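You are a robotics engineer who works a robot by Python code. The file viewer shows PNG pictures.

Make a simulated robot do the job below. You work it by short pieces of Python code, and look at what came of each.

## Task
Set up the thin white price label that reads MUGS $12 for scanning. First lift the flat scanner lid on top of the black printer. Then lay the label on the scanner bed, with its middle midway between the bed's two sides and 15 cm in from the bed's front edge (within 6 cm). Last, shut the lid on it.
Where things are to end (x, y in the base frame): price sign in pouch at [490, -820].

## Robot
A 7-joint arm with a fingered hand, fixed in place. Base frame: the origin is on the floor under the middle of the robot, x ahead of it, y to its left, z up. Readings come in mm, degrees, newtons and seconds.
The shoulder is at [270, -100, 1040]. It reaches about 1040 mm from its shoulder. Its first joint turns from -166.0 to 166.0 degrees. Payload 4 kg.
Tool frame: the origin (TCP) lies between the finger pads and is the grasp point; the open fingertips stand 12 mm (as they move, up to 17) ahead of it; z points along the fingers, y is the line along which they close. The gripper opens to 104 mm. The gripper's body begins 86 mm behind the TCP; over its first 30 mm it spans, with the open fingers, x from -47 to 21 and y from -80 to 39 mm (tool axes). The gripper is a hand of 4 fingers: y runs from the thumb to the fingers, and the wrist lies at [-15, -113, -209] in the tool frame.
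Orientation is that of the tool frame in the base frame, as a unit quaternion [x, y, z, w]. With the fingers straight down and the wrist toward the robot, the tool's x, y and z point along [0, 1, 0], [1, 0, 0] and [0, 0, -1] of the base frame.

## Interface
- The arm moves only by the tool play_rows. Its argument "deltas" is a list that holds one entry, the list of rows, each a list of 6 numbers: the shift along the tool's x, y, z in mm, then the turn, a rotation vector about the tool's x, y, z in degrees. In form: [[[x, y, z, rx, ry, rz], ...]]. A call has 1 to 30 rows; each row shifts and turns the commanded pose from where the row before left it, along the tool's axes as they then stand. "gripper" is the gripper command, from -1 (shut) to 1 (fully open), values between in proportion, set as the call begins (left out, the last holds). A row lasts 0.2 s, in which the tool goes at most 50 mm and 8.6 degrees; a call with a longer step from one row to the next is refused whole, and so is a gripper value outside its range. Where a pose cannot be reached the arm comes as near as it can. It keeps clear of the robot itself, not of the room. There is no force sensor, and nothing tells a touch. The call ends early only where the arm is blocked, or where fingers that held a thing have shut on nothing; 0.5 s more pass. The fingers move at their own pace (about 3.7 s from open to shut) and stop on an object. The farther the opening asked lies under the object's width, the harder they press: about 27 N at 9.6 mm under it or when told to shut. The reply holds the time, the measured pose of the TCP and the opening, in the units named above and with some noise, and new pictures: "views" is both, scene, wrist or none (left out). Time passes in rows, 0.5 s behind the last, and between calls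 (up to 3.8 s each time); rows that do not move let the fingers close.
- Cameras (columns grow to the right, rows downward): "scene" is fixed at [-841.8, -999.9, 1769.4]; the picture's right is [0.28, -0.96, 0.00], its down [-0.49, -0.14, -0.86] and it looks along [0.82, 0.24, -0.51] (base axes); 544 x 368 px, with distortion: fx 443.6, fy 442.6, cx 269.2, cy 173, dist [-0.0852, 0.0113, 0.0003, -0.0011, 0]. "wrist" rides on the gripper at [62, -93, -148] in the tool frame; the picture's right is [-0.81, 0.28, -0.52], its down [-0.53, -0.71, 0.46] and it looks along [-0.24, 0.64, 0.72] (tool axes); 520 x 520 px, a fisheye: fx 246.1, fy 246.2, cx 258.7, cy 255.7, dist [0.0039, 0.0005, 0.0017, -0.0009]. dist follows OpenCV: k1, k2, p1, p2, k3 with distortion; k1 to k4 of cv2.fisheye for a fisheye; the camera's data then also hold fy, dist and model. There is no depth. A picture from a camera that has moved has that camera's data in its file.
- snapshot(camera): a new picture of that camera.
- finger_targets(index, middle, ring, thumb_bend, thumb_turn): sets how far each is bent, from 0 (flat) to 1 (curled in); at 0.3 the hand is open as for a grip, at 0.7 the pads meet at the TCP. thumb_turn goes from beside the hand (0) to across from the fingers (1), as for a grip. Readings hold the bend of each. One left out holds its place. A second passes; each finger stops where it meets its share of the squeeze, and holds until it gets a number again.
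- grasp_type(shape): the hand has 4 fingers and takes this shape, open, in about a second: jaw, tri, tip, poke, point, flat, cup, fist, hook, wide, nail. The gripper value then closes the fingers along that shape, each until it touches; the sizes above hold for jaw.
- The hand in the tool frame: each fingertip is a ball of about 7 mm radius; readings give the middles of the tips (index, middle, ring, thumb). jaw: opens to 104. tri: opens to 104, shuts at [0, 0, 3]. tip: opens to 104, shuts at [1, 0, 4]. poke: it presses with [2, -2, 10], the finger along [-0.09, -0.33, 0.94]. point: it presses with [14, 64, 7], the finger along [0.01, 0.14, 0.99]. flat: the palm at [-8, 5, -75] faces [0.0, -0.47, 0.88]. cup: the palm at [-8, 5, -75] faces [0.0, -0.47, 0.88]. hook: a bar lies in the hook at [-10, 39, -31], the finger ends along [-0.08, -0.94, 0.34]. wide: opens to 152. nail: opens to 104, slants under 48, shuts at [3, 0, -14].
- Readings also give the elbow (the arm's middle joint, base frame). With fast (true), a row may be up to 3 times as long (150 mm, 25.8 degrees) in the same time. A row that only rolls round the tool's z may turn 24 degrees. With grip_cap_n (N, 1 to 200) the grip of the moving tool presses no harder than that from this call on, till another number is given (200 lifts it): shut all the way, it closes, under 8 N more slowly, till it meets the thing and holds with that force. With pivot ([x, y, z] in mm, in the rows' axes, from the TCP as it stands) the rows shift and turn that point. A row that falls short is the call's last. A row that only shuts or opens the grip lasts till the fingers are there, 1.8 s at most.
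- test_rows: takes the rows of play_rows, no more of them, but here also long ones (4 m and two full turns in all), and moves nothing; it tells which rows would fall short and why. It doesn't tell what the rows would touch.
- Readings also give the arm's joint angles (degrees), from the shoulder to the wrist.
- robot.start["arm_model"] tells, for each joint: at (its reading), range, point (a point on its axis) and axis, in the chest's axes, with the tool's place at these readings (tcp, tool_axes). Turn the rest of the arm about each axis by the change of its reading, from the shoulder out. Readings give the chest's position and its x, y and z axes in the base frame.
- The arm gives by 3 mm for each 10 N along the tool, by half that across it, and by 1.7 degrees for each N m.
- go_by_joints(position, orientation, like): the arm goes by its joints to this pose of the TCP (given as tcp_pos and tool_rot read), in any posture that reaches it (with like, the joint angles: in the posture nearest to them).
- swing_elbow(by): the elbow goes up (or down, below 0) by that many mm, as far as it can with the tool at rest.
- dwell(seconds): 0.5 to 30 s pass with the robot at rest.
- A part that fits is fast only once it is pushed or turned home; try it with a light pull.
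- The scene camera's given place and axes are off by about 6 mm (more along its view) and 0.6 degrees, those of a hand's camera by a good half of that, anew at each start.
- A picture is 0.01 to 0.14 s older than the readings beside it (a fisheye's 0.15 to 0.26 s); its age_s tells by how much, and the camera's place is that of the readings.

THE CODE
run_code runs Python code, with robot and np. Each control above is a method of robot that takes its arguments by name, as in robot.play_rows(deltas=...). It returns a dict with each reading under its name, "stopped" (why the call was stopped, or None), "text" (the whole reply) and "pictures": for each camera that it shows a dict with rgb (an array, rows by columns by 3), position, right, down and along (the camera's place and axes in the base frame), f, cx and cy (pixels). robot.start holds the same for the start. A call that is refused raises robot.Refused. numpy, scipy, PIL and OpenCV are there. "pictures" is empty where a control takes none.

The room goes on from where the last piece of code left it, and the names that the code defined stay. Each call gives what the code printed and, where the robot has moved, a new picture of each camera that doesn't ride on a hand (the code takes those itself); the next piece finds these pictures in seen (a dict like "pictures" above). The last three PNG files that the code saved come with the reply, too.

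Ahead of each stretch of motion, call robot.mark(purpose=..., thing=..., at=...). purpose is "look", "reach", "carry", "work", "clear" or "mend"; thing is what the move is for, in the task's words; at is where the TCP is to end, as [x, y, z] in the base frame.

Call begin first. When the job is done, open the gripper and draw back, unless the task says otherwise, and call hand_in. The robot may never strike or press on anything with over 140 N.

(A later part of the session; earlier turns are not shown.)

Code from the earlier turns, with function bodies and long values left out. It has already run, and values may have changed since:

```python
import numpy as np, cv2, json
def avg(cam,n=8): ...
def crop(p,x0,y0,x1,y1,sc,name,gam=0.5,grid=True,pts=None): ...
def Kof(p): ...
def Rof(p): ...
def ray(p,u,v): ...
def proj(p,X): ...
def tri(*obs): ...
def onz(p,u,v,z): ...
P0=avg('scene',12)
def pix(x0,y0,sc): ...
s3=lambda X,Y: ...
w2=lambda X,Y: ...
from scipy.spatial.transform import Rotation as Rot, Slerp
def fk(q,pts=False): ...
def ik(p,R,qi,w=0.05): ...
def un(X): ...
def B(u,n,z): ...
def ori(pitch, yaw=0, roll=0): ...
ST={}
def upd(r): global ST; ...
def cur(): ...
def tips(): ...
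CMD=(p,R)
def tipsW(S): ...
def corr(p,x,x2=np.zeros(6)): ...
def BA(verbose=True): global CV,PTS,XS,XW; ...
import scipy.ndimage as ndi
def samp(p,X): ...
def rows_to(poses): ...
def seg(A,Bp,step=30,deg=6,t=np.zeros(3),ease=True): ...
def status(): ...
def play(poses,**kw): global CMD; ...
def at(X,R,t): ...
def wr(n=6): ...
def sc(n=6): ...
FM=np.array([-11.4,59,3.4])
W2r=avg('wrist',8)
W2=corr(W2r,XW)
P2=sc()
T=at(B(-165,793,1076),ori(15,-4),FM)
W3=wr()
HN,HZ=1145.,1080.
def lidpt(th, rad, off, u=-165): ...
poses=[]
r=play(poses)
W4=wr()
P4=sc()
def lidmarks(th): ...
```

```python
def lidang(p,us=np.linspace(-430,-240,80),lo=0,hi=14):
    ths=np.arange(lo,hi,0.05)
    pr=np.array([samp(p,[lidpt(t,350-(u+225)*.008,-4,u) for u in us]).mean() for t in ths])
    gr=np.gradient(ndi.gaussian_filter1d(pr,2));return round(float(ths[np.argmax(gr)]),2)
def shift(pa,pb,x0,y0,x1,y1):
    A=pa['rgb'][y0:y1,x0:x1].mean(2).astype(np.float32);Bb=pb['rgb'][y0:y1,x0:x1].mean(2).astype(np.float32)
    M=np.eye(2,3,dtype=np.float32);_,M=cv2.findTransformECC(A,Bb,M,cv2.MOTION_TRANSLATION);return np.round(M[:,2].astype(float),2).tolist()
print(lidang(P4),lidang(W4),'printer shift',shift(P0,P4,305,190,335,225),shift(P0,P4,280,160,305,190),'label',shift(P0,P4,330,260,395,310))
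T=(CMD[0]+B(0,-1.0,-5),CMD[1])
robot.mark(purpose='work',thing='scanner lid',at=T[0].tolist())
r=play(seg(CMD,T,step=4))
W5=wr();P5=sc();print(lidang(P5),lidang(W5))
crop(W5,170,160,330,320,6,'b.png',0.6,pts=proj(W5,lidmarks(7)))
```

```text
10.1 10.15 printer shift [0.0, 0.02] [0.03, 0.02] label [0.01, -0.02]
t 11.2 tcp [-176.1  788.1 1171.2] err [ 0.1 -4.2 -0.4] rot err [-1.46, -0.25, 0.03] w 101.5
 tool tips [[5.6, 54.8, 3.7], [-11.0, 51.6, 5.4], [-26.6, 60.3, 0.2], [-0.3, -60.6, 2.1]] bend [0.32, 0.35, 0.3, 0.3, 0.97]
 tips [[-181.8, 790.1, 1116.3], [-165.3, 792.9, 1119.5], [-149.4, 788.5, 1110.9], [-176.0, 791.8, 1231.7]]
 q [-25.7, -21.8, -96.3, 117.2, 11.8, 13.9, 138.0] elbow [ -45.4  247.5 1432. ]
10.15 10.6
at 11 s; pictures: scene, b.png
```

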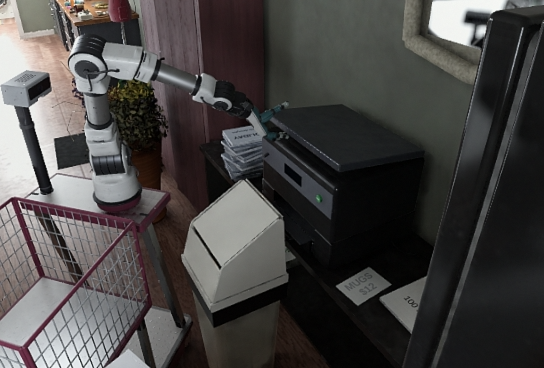

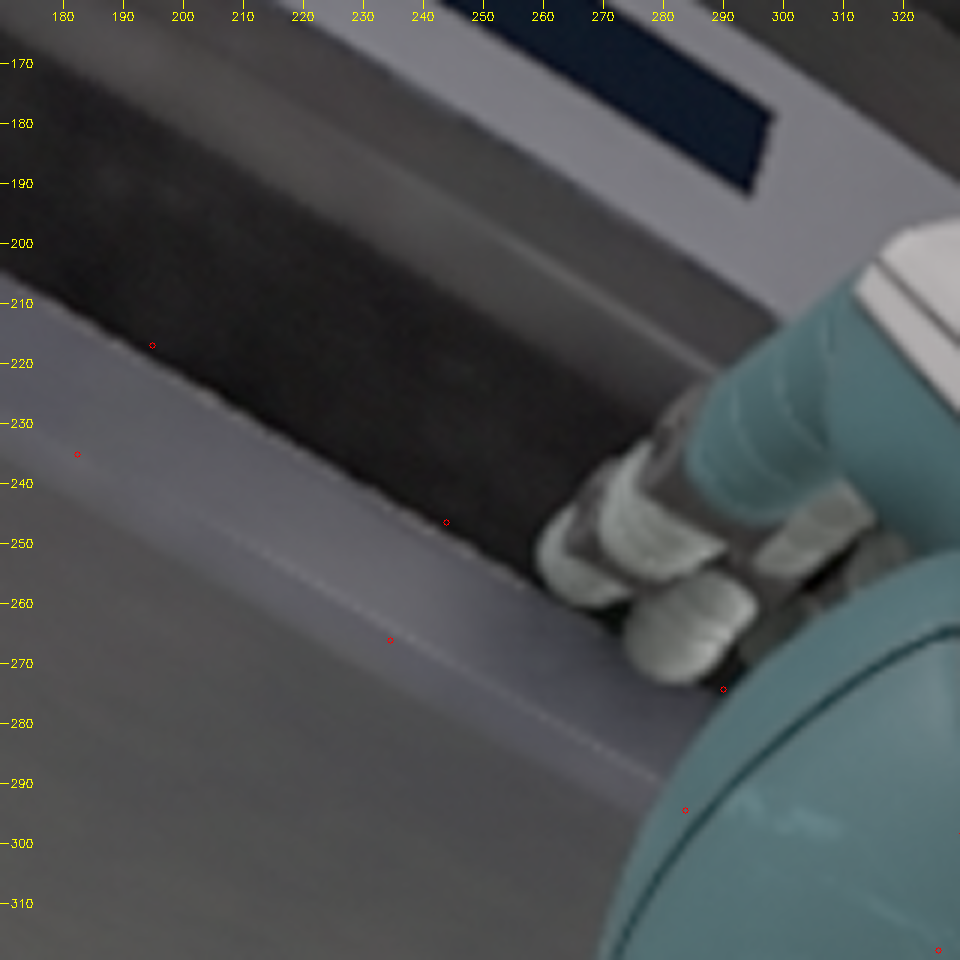

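```python
T=(CMD[0]+B(0,-2.5,-6),CMD[1])
robot.mark(purpose='work',thing='scanner lid',at=T[0].tolist())
r=play(seg(CMD,T,step=4))
W6=wr();P6=sc()
print([shift(P4,p,300,135,400,180) for p in (P5,P6)],[lidang(p,hi=8.5,lo=2) for p in (P4,P5,P6,W4,W5,W6)])
crop(W6,170,160,330,320,6,'b.png',0.6,pts=proj(W6,lidmarks(7)))
```

```text
t 12.3 tcp [-175.4  787.2 1164.9] err [ 0.8 -2.7 -0.7] rot err [-0.97, -0.07, 0.19] w 102.9
 tool tips [[5.6, 54.8, 3.7], [-11.1, 61.2, 3.6], [-26.6, 60.3, 0.2], [-0.3, -60.6, 2.1]] bend [0.32, 0.29, 0.3, 0.3, 0.97]
 tips [[-181.0, 789.5, 1110.0], [-164.3, 790.5, 1103.7], [-148.6, 788.2, 1104.7], [-175.5, 790.3, 1225.5]]
 q [-25.9, -22.5, -96.5, 118.2, 11.8, 12.4, 137.6] elbow [ -48.4  244.2 1429.2]
[[-0.07, -0.11], [1.64, 3.24]] [7.25, 7.3, 7.6, 7.1, 7.5, 8.2]
at 12 s; pictures: scene, b.png
```

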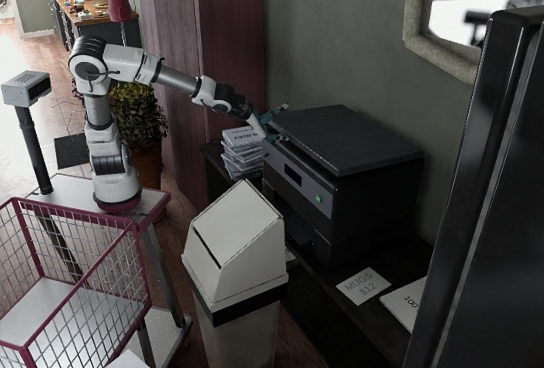

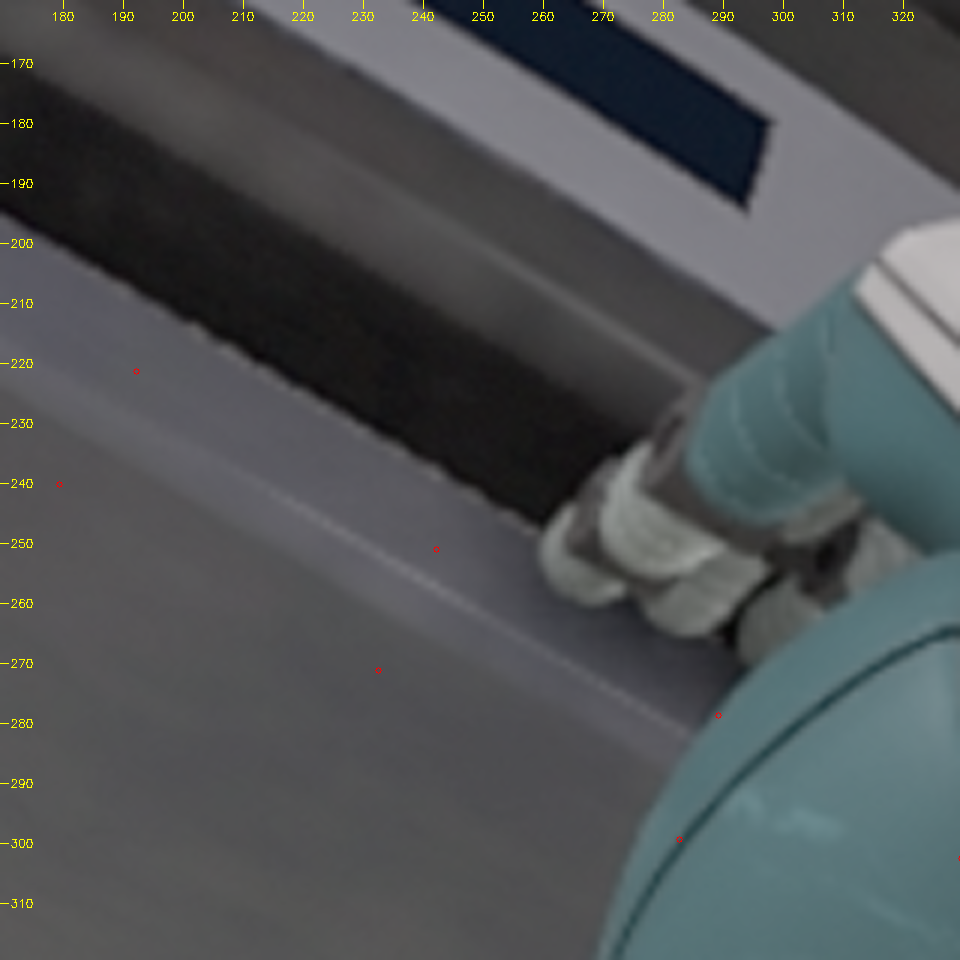

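```python
print([lidang(p,hi=5.8,lo=2) for p in (P6,W6)])
print('back edge',[shift(P0,p,355,108,410,145) for p in (P2,P4,P5,P6)])
def edgeprof(p,f,xs,us):
    pr=np.array([samp(p,[f(x,u) for u in us]).mean() for x in xs]);return pr
xs=np.arange(1120,1175,.25)
for nm,p in [('P0',CV['P']),('P2',P2),('P4',P4),('P5',P5),('P6',P6),('W2',W2),('W4',W4),('W6',W6)]:
    pr=edgeprof(p,lambda x,u:B(u,x,1098),xs,np.linspace(-400,-150,120));gr=np.gradient(ndi.gaussian_filter1d(pr,4));print(nm,xs[np.argmax(gr)])
print(proj(P4,[B(-200,1145,1098),B(-200,1155,1098),B(-200,1145,1108)]))
crop(P5,380,125,440,175,18,'a.png',0.5)
crop(P0,380,125,440,175,18,'b.png',0.5)
```

```text
[4.75, 5.15]
back edge [[0.04, 0.15], [1.48, 0.24], [1.24, 0.08], [0.61, 0.04]]
P0 1170.5
P2 1166.5
P4 1145.75
P5 1146.0
P6 1144.25
W2 1146.75
W4 1155.25
W6 1151.5
[[373.1 121.3]
 [375.2 120.7]
 [373.4 118.8]]
at 12 s; pictures: a.png, b.png
```

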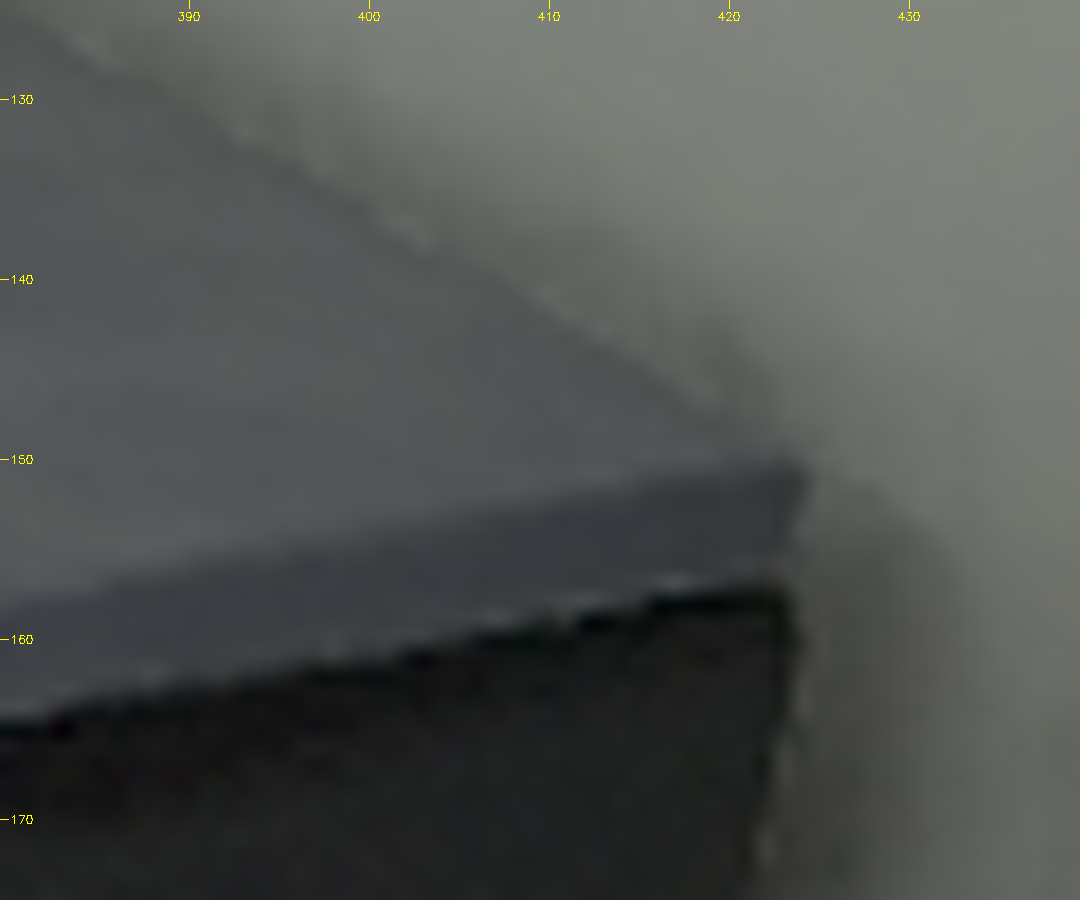

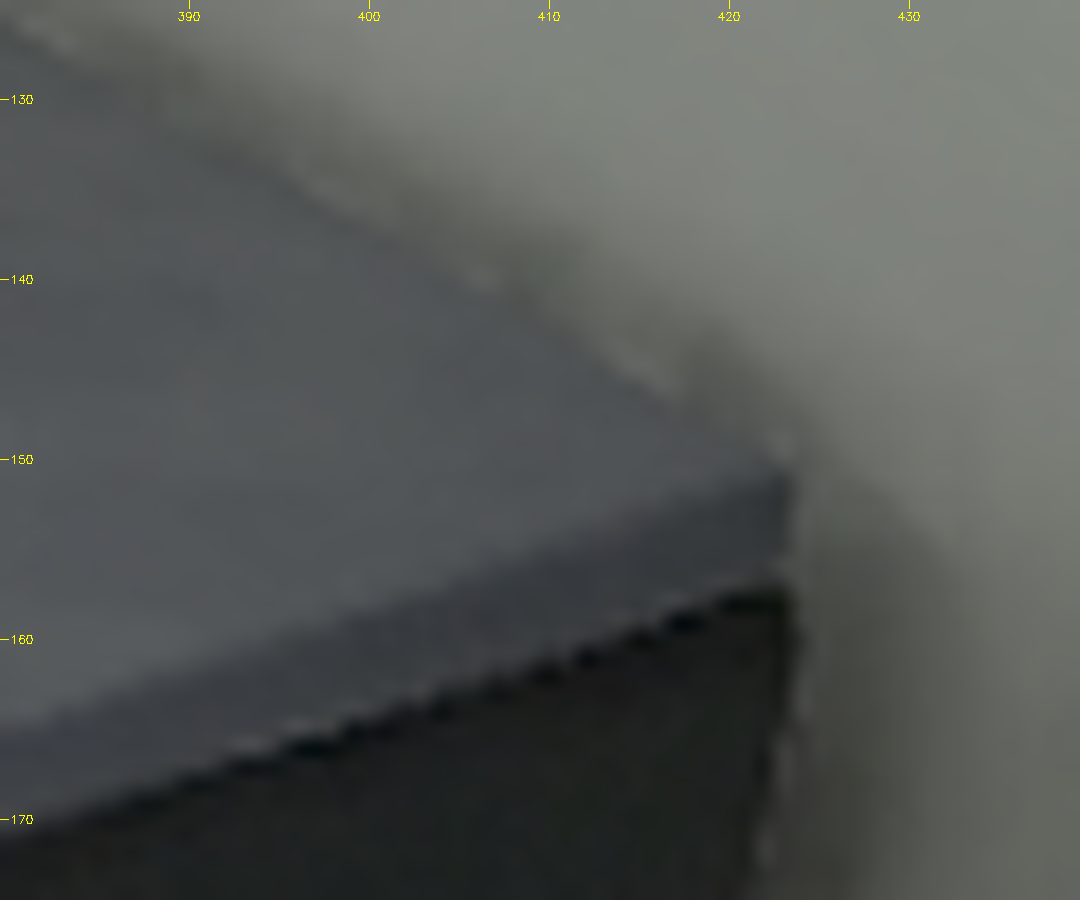

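```python
HN,HZ=1146.,1070.
def polar(x): return round(float(np.degrees(np.arctan2(x[2]-HZ,HN-x[1]))),2),round(float(np.hypot(x[2]-HZ,HN-x[1])),1)
def lidmarks(th): return [lidpt(th,351-(u+225)*.008,o,u) for u in range(-450,1,50) for o in (4,28)]
a0,r0=polar(un(CMD[0]+CMD[1]@FM));print(a0,r0)
poses=[at(lidpt(a0+(12-a0)*s,351,0),ori(-8*s,-4),FM) for s in [0.05,.25,.5,.75,1]]
robot.mark(purpose='work',thing='scanner lid',at=poses[-1][0].tolist())
r=play(poses);print([polar(t) for t in tips()])
upd(robot.finger_targets(index=0.16,ring=0.16));status();print([polar(t) for t in tips()])
W7=wr();P7=sc()
crop(W7,170,160,330,320,6,'b.png',0.6,pts=proj(W7,lidmarks(11.3)))
crop(P7,230,70,440,280,5,'c.png',0.55,pts=proj(P7,lidmarks(11.3)))
```

```text
5.94 353.9
t 14.0 tcp [-175.6  786.9 1198.1] err [-0.  -3.4 -2.8] rot err [-1.65, -0.29, -0.11] w 95.0
 tool tips [[5.9, 59.3, 2.5], [-10.0, 52.3, 5.5], [-28.6, 59.0, 0.4], [-0.1, -58.4, 2.1]] bend [0.3, 0.35, 0.3, 0.33, 0.97]
 tips [[-182.2, 795.6, 1139.5], [-166.5, 798.8, 1146.7], [-147.6, 795.7, 1139.4], [-175.0, 782.6, 1256.4]]
 q [-20.3, -26.6, -88.6, 119.2, 12.3, 7.3, 135.2] elbow [ -67.9  219.5 1417.6]
[(11.21, 357.2), (12.46, 355.6), (11.21, 357.1), (27.15, 408.4)]
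t 15.1 tcp [-175.1  785.7 1199.9] err [ 0.5 -4.6 -1. ] rot err [-1.51, -0.31, 0.02] w 123.3
 tool tips [[8.0, 78.2, -7.3], [-10.7, 51.5, 4.0], [-30.2, 79.2, -8.2], [0.0, -59.6, 1.9]] bend [0.15, 0.35, 0.16, 0.24, 0.97]
 tips [[-183.2, 786.8, 1121.4], [-165.1, 796.2, 1149.2], [-145.0, 788.5, 1120.3], [-174.7, 780.9, 1259.3]]
 q [-20.2, -26.8, -88.5, 119.3, 12.3, 7.1, 135.1] elbow [ -70.5  216.9 1421.7]
[(8.14, 362.9), (12.75, 358.6), (8.0, 361.0), (27.41, 411.3)]
at 15 s; pictures: scene, b.png, c.png
```

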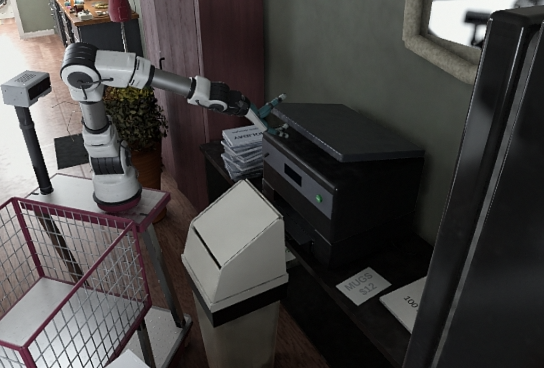

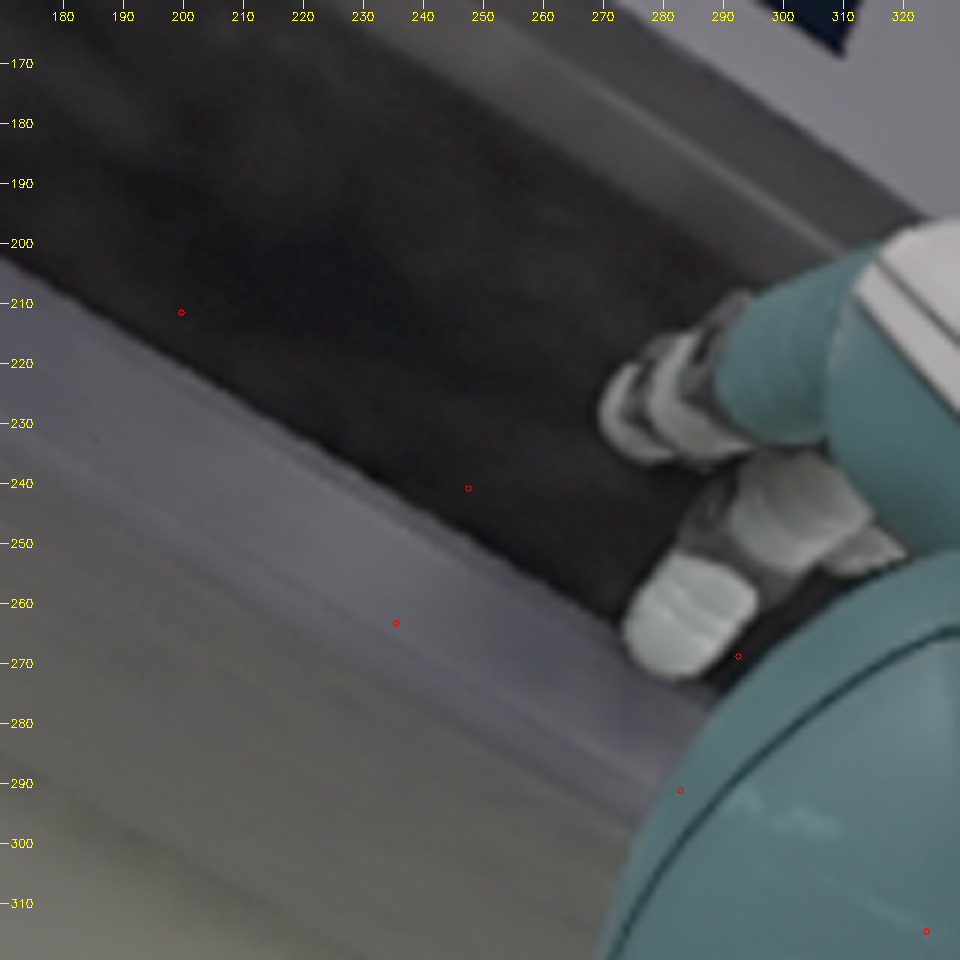

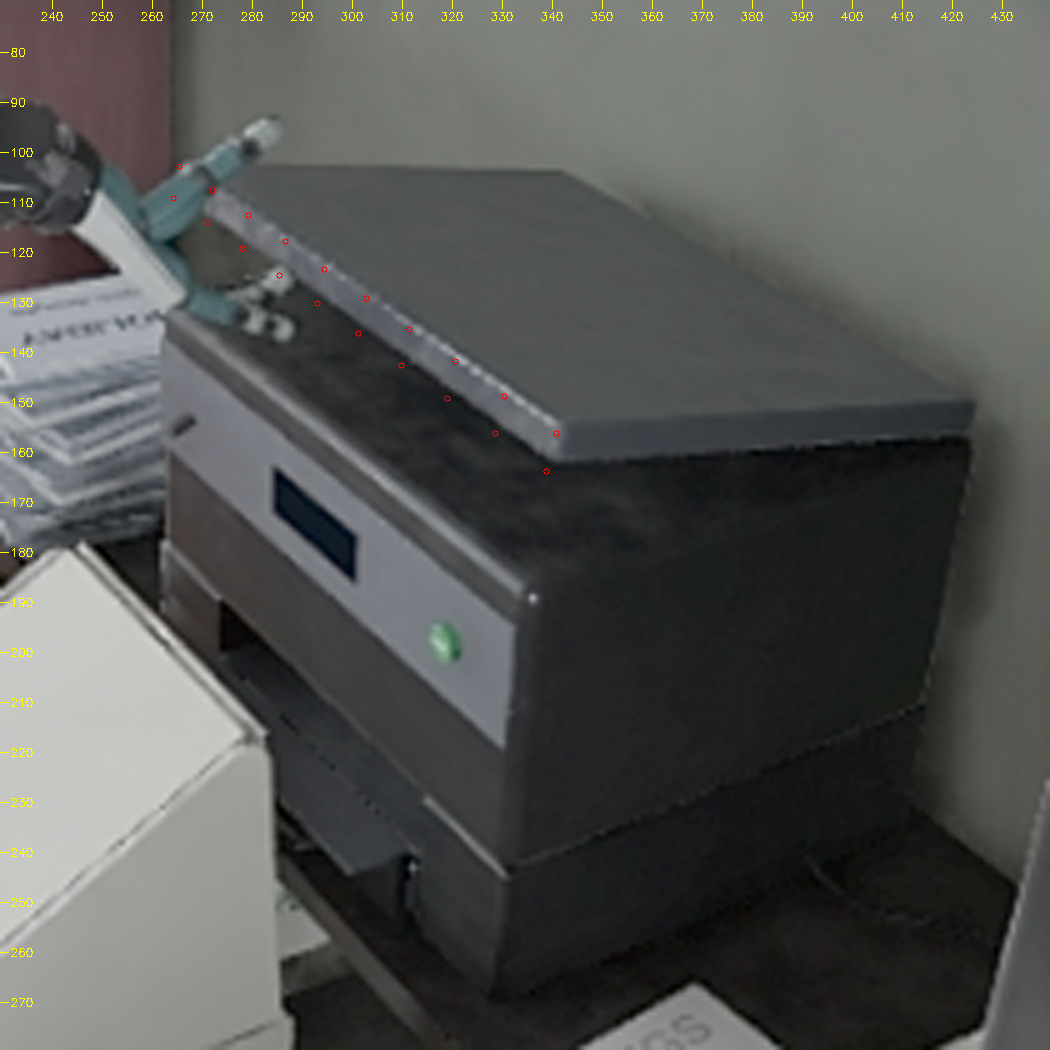

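```python
FM=np.array([-10.6,51.7,4.8])
a0,r0=polar(un(CMD[0]+CMD[1]@FM));print(a0,r0)
ss=np.linspace(0,1,11)[1:];ss=.5*ss+.5*(3*ss**2-2*ss**3)
poses=[at(lidpt(a0+(30-a0)*s,r0+(349.5-r0)*s,0,un(CMD[0]+CMD[1]@FM)[0]),ori(-8-20*s,-4-4*s),FM) for s in ss]
print(robot.test_rows(deltas=[rows_to(poses)])['text'])
robot.mark(purpose='work',thing='scanner lid',at=poses[-1][0].tolist())
r=play(poses);print([polar(t) for t in tips()])
W8=wr();P8=sc()
crop(W8,0,0,520,520,2,'a.png',0.6,pts=proj(W8,lidmarks(30)))
crop(W8,170,160,330,320,6,'b.png',0.6,pts=proj(W8,lidmarks(30)))
crop(P8,230,30,450,260,5,'c.png',0.55,pts=proj(P8,lidmarks(30)))
print('printer shift',shift(P0,P8,305,190,335,225))
```

```text
13.19 352.3
every row is in reach
fingertips at the last pose, as now bent (base frame): [[465.0, -726.0, 1216.0], [479.0, -713.0, 1244.0], [495.0, -703.0, 1215.0], [437.0, -676.0, 1342.0]]
t 17.5 tcp [-171.5  813.1 1286.2] err [ 0.9 -0.5 -1.9] rot err [-0.8, 0.01, 0.05] w 123.3
 tool tips [[8.0, 78.2, -7.3], [-11.7, 52.8, 5.7], [-30.2, 79.2, -8.2], [0.0, -59.6, 1.9]] bend [0.16, 0.34, 0.16, 0.34, 0.97]
 tips [[-183.4, 841.0, 1213.3], [-163.9, 843.7, 1241.9], [-145.5, 845.9, 1212.0], [-168.0, 787.8, 1340.1]]
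 q [-23.7, -35.3, -82.0, 119.9, 10.2, -14.5, 135.2] elbow [-118.2  213.3 1387.6]
[(25.16, 337.0), (29.61, 347.8), (25.33, 332.0), (37.02, 448.6)]
printer shift [0.0, 0.02]
at 18 s; pictures: scene, a.png, b.png, c.png
```

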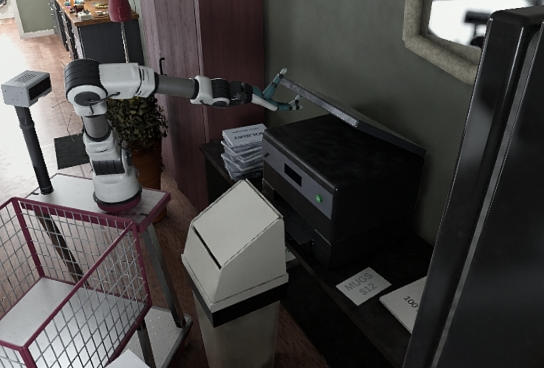

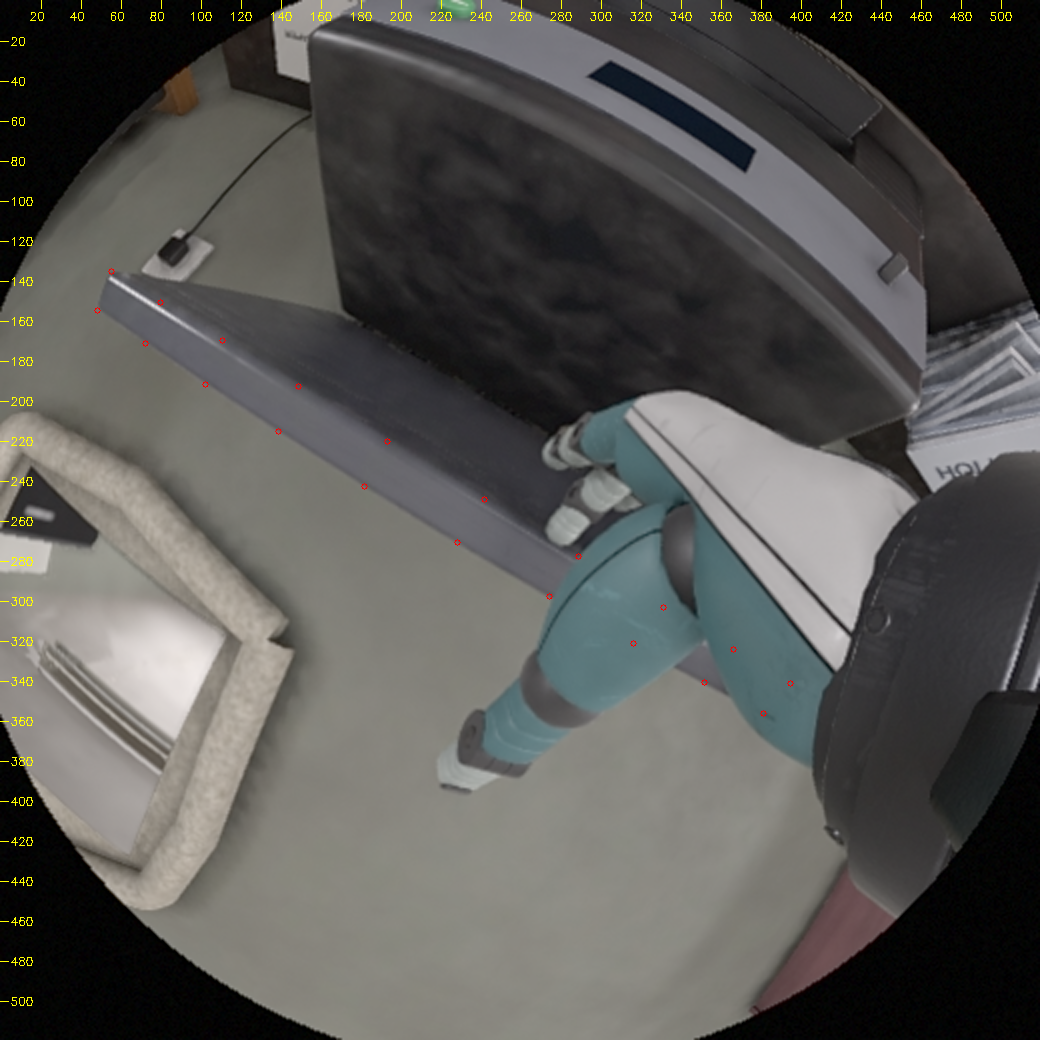

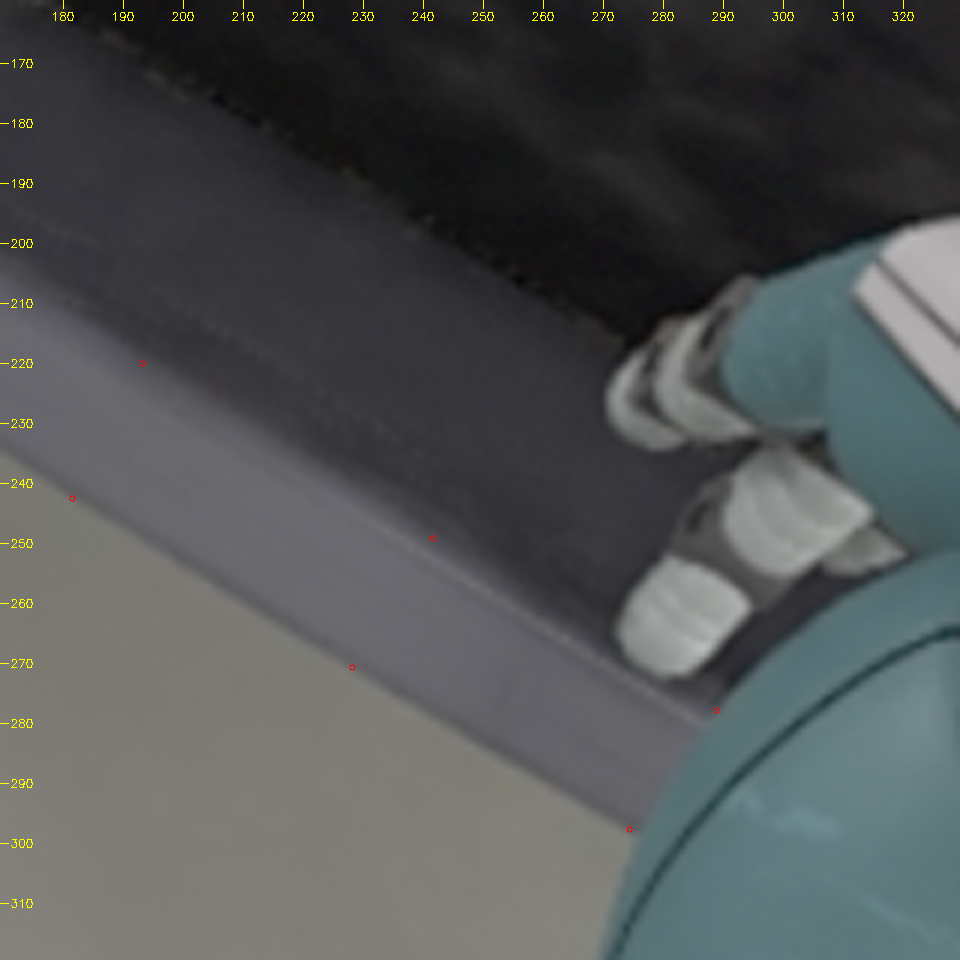

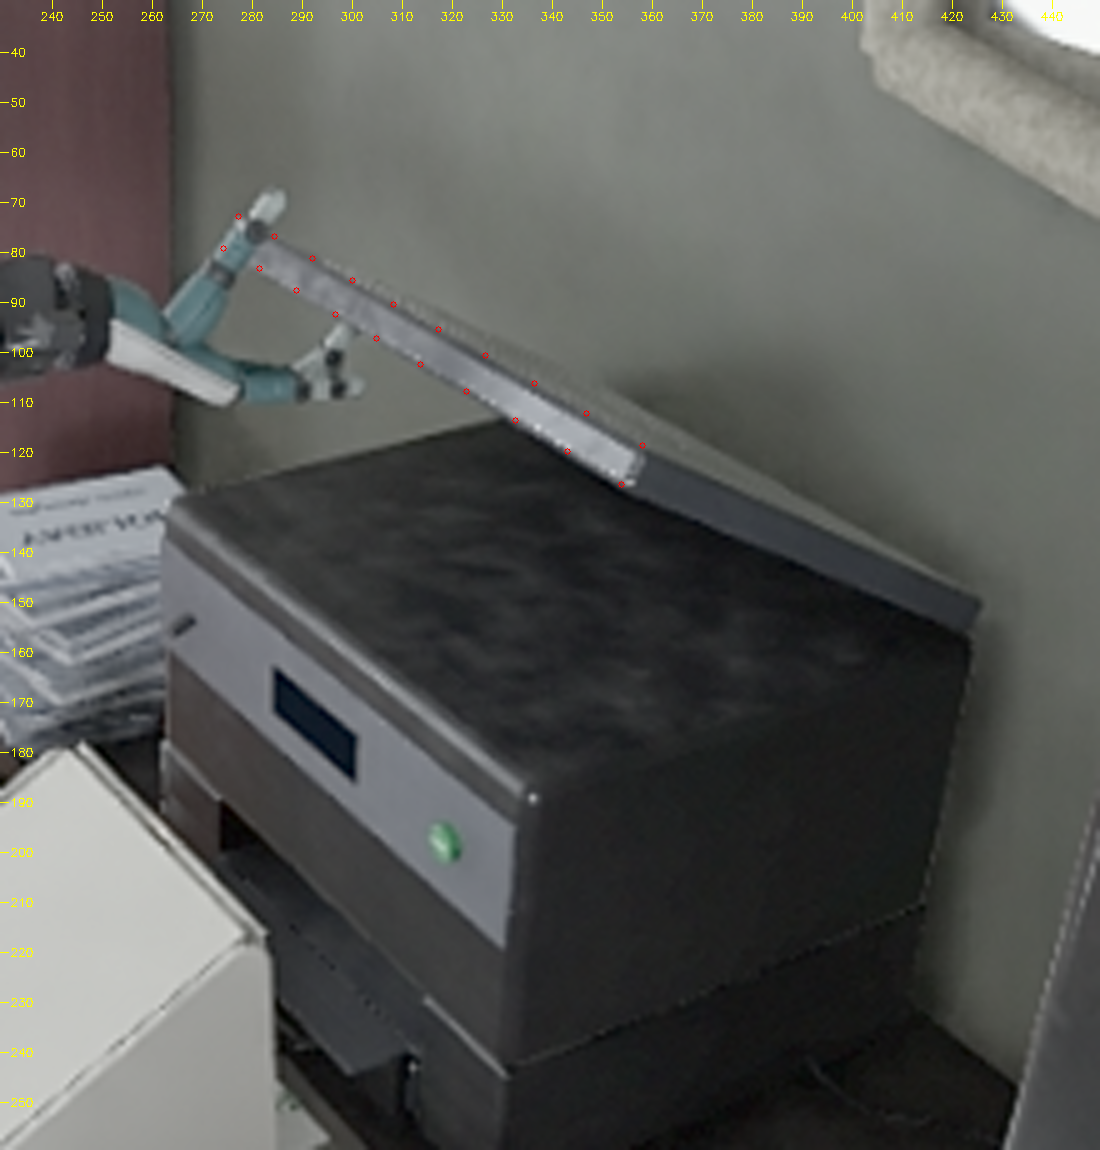

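```python
def vline(*obs):
    A=[];bb=[]
    for p,u,v in obs:
        o,dd=ray(p,u,v);nn=np.array([-dd[1],dd[0]]);nn/=np.linalg.norm(nn);A.append(nn);bb.append(nn@o[:2])
    x=np.linalg.lstsq(np.array(A),np.array(bb),rcond=None)[0];return un([*x,0]),np.array(A)@x-bb
print(vline((CV['P'],263.8,60),(CV['P'],263.8,110),(CV['W1'],370,430),(CV['W1'],374,490),(W2,400,390),(W2,410,470),(CV['W0'],330,57),(CV['W0'],250,160)))
X,e=tri((P8,402,38),(W8,141,316));print('mirror',un(X),e)
u0=un(CMD[0]+CMD[1]@FM)[0]
def arc(a1,r1,p1,y1,u1,n,p0,y0):
    x=un(CMD[0]+CMD[1]@FM);a0,r0=polar(x)
    ss=np.linspace(0,1,n+1)[1:];ss=.5*ss+.5*(3*ss**2-2*ss**3)
    return [at(lidpt(a0+(a1-a0)*s,r0+(r1-r0)*s,0,x[0]+(u1-x[0])*s),ori(p0+(p1-p0)*s,y0+(y1-y0)*s),FM) for s in ss]
for a1 in (70,90,100,105):
    poses=arc(a1,332,-33,-14,u0,16,-28,-8)
    print(a1,robot.test_rows(deltas=[rows_to(poses)])['text'][:200],ik(*poses[-1],ST['joint angles']))
```

```text
(array([ 639.3, 1141.8,    0. ]), array([ 3.2, -0.5,  0.6, -3.7, -3.2,  3.2, -3.6,  4.2]))
mirror [-295.  1140.6 1414.9] [7.7, 7.7]
70 every row is in reach
fingertips at the last pose, as now bent (base frame): [[599.0, -860.0, 1353.0], [614.0, -848.0, 1381.0], [631.0, -841.0, 1352.0], [571.0, -798.0, 1474.0]] (array([ -79.9,  -23.8, -133.9,   81. ,   36.2,   -6. ,  127.3]), np.float64(0.2957258389545245))
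90 every row is in reach
fingertips at the last pose, as now bent (base frame): [[679.0, -941.0, 1373.0], [694.0, -929.0, 1402.0], [712.0, -921.0, 1372.0], [651.0, -879.0, 1494.0]] (array([-89.1, -58.5, -85.9,  48.9,  70.2, -34.9,  38.5]), np.float64(0.34697274449400645))
100 would fall short: row 16 (row 16: the arm is stretched; short by 7.0 mm and 0.0 degrees; no clear posture reaches the last pose from here)
fingertips at the last pose, as now bent (base frame): [[720. (array([-110.4,  -65.1,  -61.9,   14.8,   60.9,  -35.2,    7. ]), np.float64(3.4612857316033496))
105 would fall short: row 15, 16 (row 15: the arm is stretched; short by 20.0 mm and 0.0 degrees; no clear posture reaches the last pose from here)
fingertips at the last pose, as now bent (base frame): [ (array([-112.5,  -66.2,  -60.6,   12. ,   59.4,  -32.1,    5.7]), np.float64(23.30993812726351))
at 18 s; pictures: scene
```

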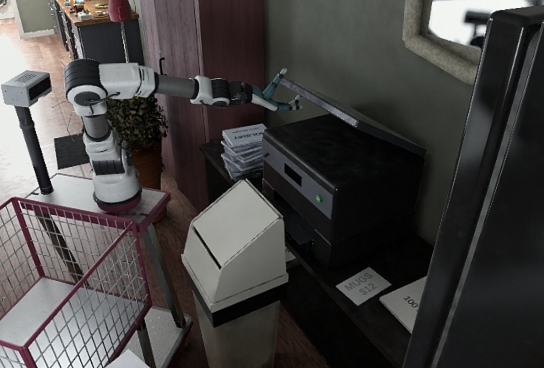

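```python
crop(W8,0,195,170,470,4,'a.png',0.8)
crop(P8,390,0,500,100,9,'b.png',0.8)
crop(W8,30,20,200,180,6,'c.png',0.7)
```

```text
at 18 s; pictures: a.png, b.png, c.png
```

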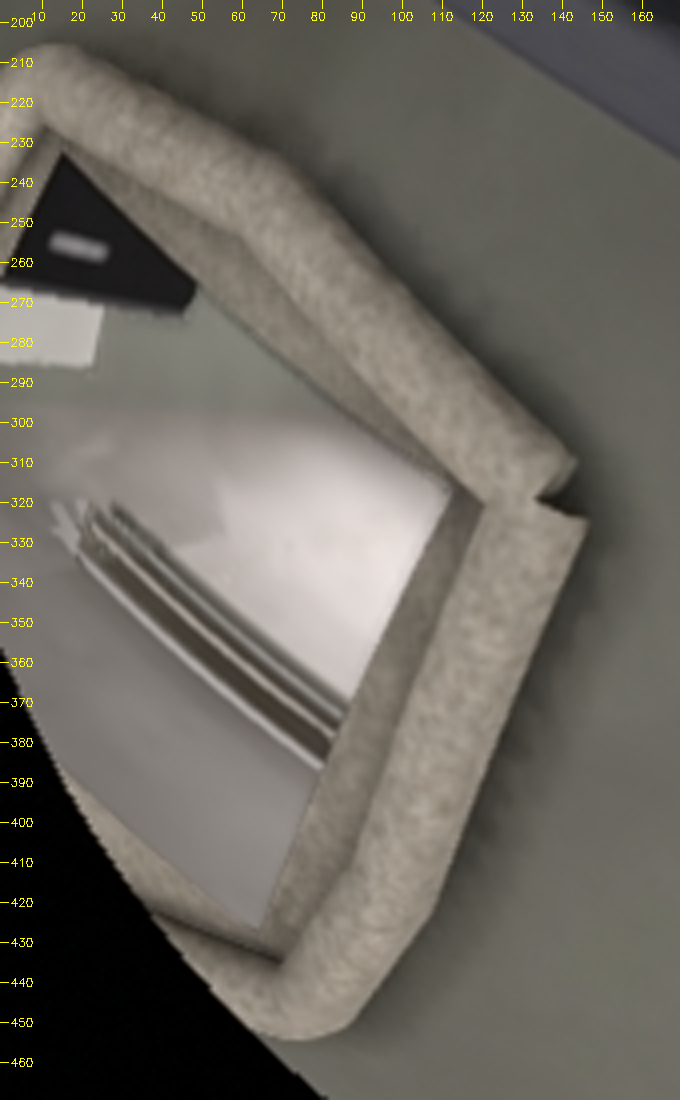

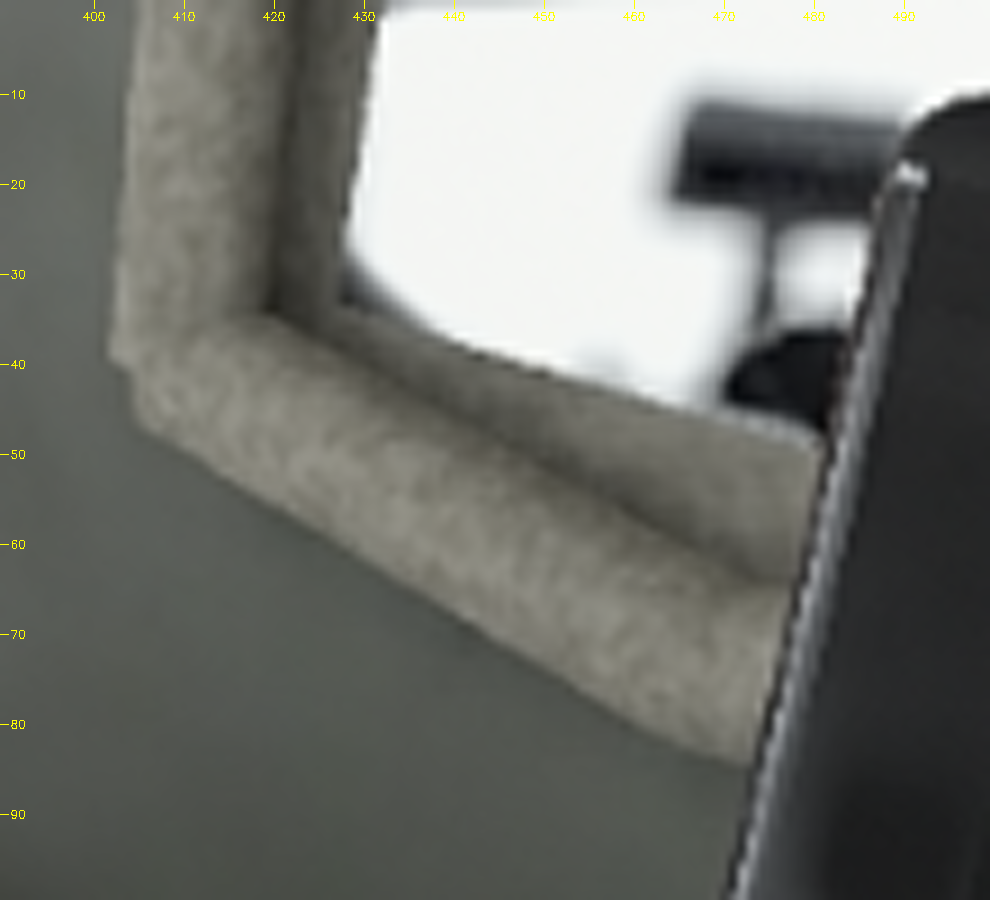

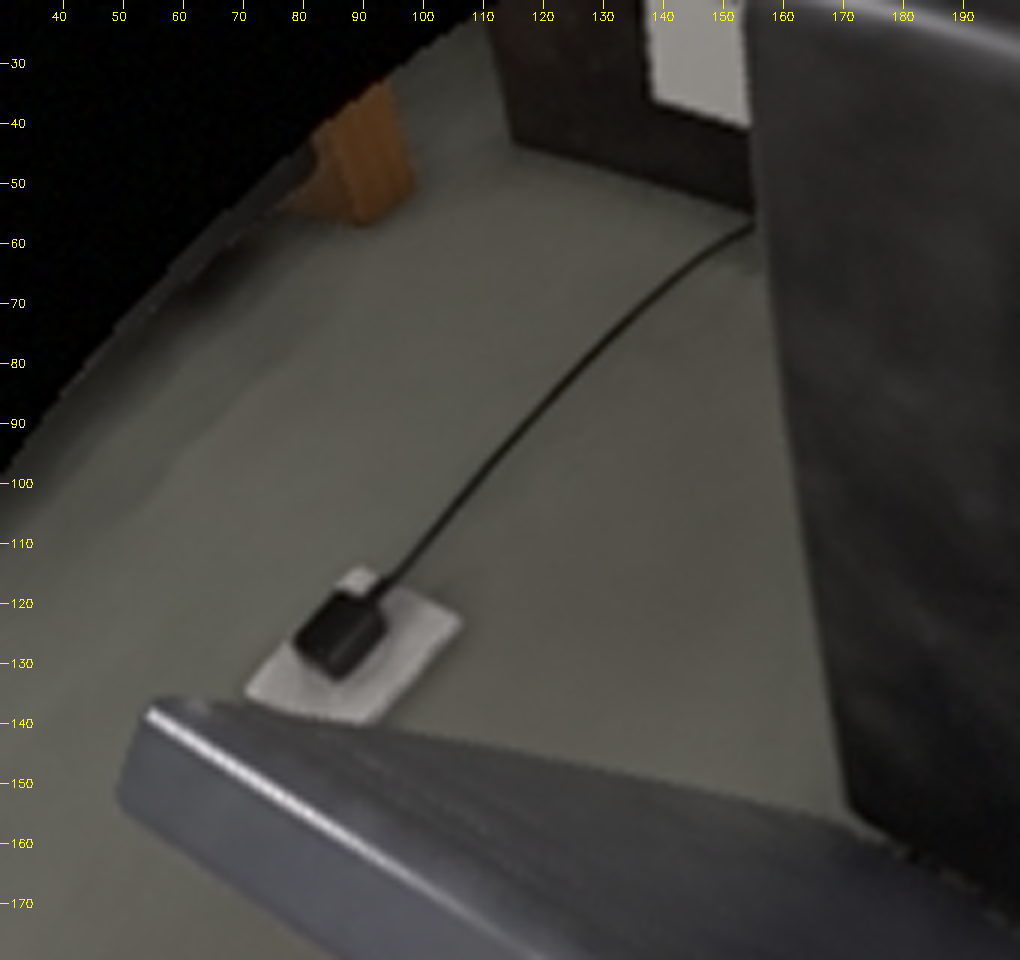

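```python
m=pix(0,195,4);n_=pix(390,0,9);o_=pix(30,20,6)
for p,q in [((108,355),(588,521)),((135,420),(578,460)),((262,312),(487,505)),((340,305),(453,487)),((720,765),(282,160))]:
    X,e=tri((P8,*n_(*p)),(W8,*m(*q)));print(un(X),e)
X,e=tri((W4,*w2(54,430)),(W8,*o_(462,621)));print('socket',un(X),e)
for uv in [(1040,415),(965,470)]:
    o,dd=ray(CV['W0'],*w2(*uv));o=un(o);dd=un(dd);print(o+dd*(1160-o[1])/dd[1])
```

```text
[-281.1 1147.8 1417.2] [1.8, 1.8]
[-299.9 1147.8 1395.4] [1.5, 1.5]
[-336.3 1160.9 1443.9] [2.7, 2.7]
[-360.8 1171.3 1450.1] [2.2, 2.2]
[-554.7 1157.3 1354.3] [3.7, 3.7]
socket [-705.5 1184.1 1061.3] [0.6, 0.6]
[-262.6 1160.  1720.3]
[-268.8 1160.  1563.3]
at 18 s; pictures: none, as the robot has not moved
```

```python
poses=arc(56,338,-25,-10,u0,10,-28,-8)
robot.mark(purpose='work',thing='scanner lid',at=poses[-1][0].tolist())
r=play(poses);print([polar(t) for t in tips()])
W9=wr();P9=sc()
crop(W9,0,0,520,520,2,'a.png',0.6,pts=proj(W9,lidmarks(57)))
crop(P9,230,10,470,260,4,'c.png',0.55,pts=proj(P9,lidmarks(57)))
print('printer shift',shift(P0,P9,305,190,335,225))
```

```text
t 19.9 tcp [-172.5  915.4 1385.6] err [ -0.8 -13.9  -9.4] rot err [-4.97, -0.32, -0.28] w 123.3
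 tool tips [[8.0, 78.2, -7.3], [-8.2, 76.2, -2.0], [-30.2, 79.2, -8.2], [0.3, -60.5, 0.7]] bend [0.16, 0.21, 0.16, 0.34, 0.98]
 tips [[-184.3, 933.6, 1309.7], [-169.1, 940.6, 1313.3], [-146.6, 939.6, 1308.2], [-169.0, 895.7, 1442.7]]
 q [-57.7, -16.0, -120.0, 91.2, 23.1, 9.9, 141.0] elbow [  -4.2  324.5 1441.1]
[(48.46, 320.2), (49.83, 318.4), (49.09, 315.2), (56.11, 449.0)]
printer shift [0.0, -0.0]
at 20 s; pictures: scene, a.png, c.png
```

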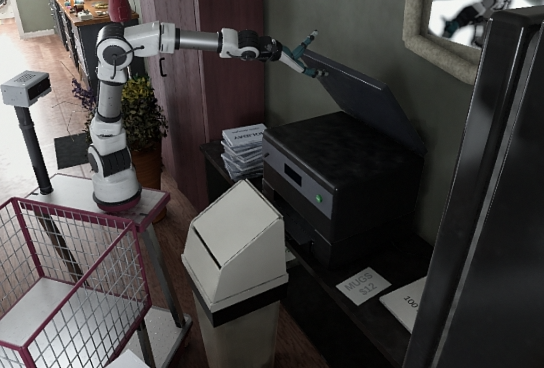

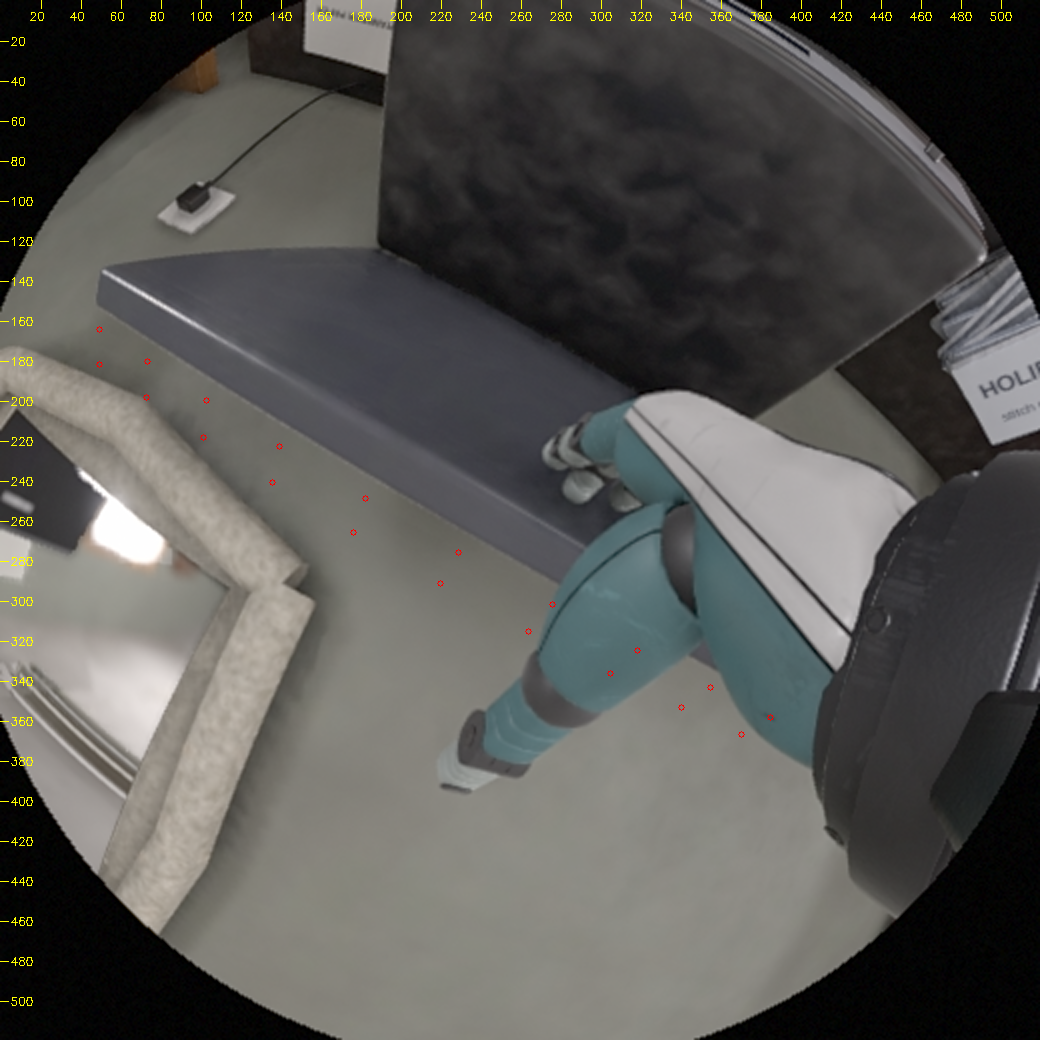

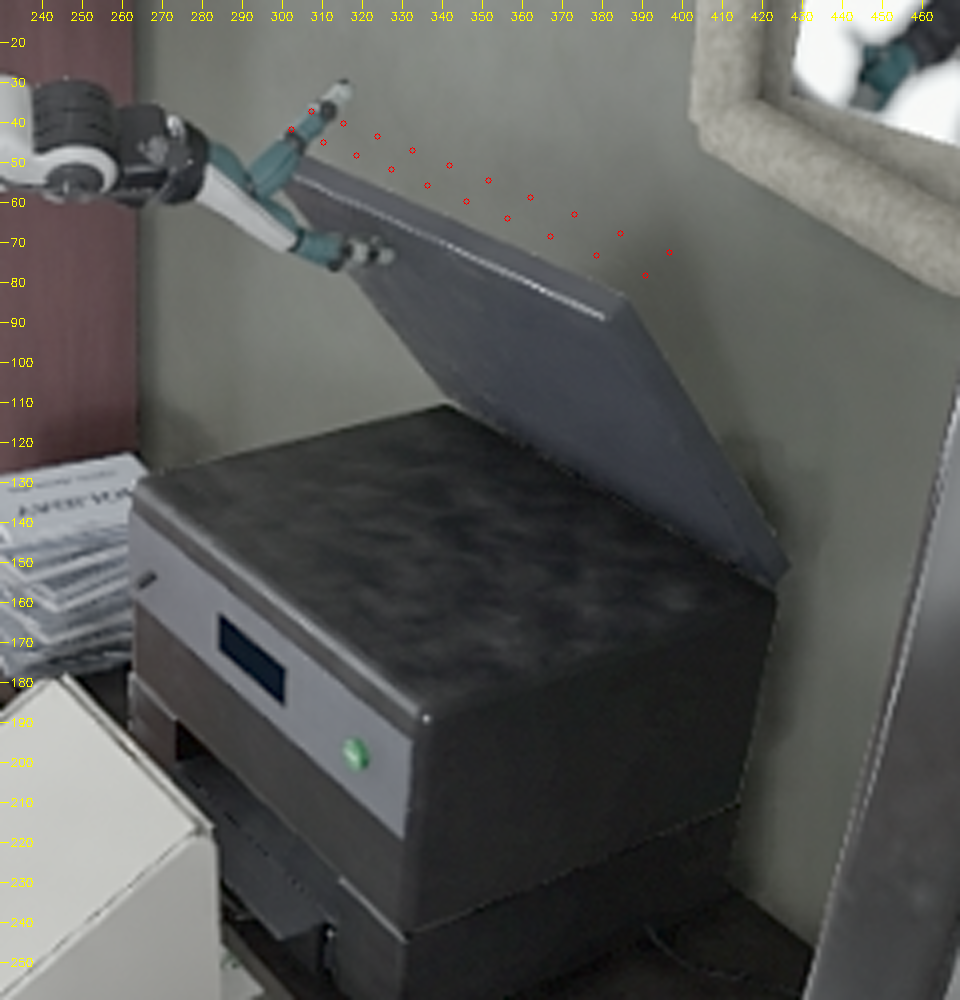

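```python
poses=arc(46.5,338,-25,-10,u0,5,-25,-10)
robot.mark(purpose='clear',thing='scanner lid',at=poses[-1][0].tolist())
r=play(poses);print([polar(t) for t in tips()])
W10=wr();P10=sc()
crop(W10,0,0,520,520,2,'a.png',0.6,pts=proj(W10,lidmarks(50)))
crop(P10,230,10,470,260,4,'c.png',0.55,pts=proj(P10,lidmarks(50)))
print('printer shift',shift(P0,P10,305,190,335,225),'lid',shift(P9,P10,360,70,400,110))
```

```text
t 21.4 tcp [-171.1  887.4 1360. ] err [ 0.6  1.7 -0. ] rot err [-0.06, -0.11, 0.12] w 122.9
 tool tips [[8.0, 78.2, -7.3], [-11.3, 51.9, 5.7], [-30.2, 79.2, -8.2], [0.0, -58.4, 1.2]] bend [0.16, 0.36, 0.16, 0.34, 0.97]
 tips [[-183.4, 912.0, 1286.0], [-164.6, 916.0, 1315.4], [-145.7, 918.2, 1284.8], [-167.2, 864.2, 1413.5]]
 q [-39.1, -22.1, -97.4, 101.9, 21.7, -2.5, 136.1] elbow [ -46.7  283.9 1431.7]
[(42.71, 318.4), (46.85, 336.3), (43.31, 313.1), (50.63, 444.3)]
printer shift [0.02, -0.01] lid [-0.06, -0.07]
at 21 s; pictures: scene, a.png, c.png
```

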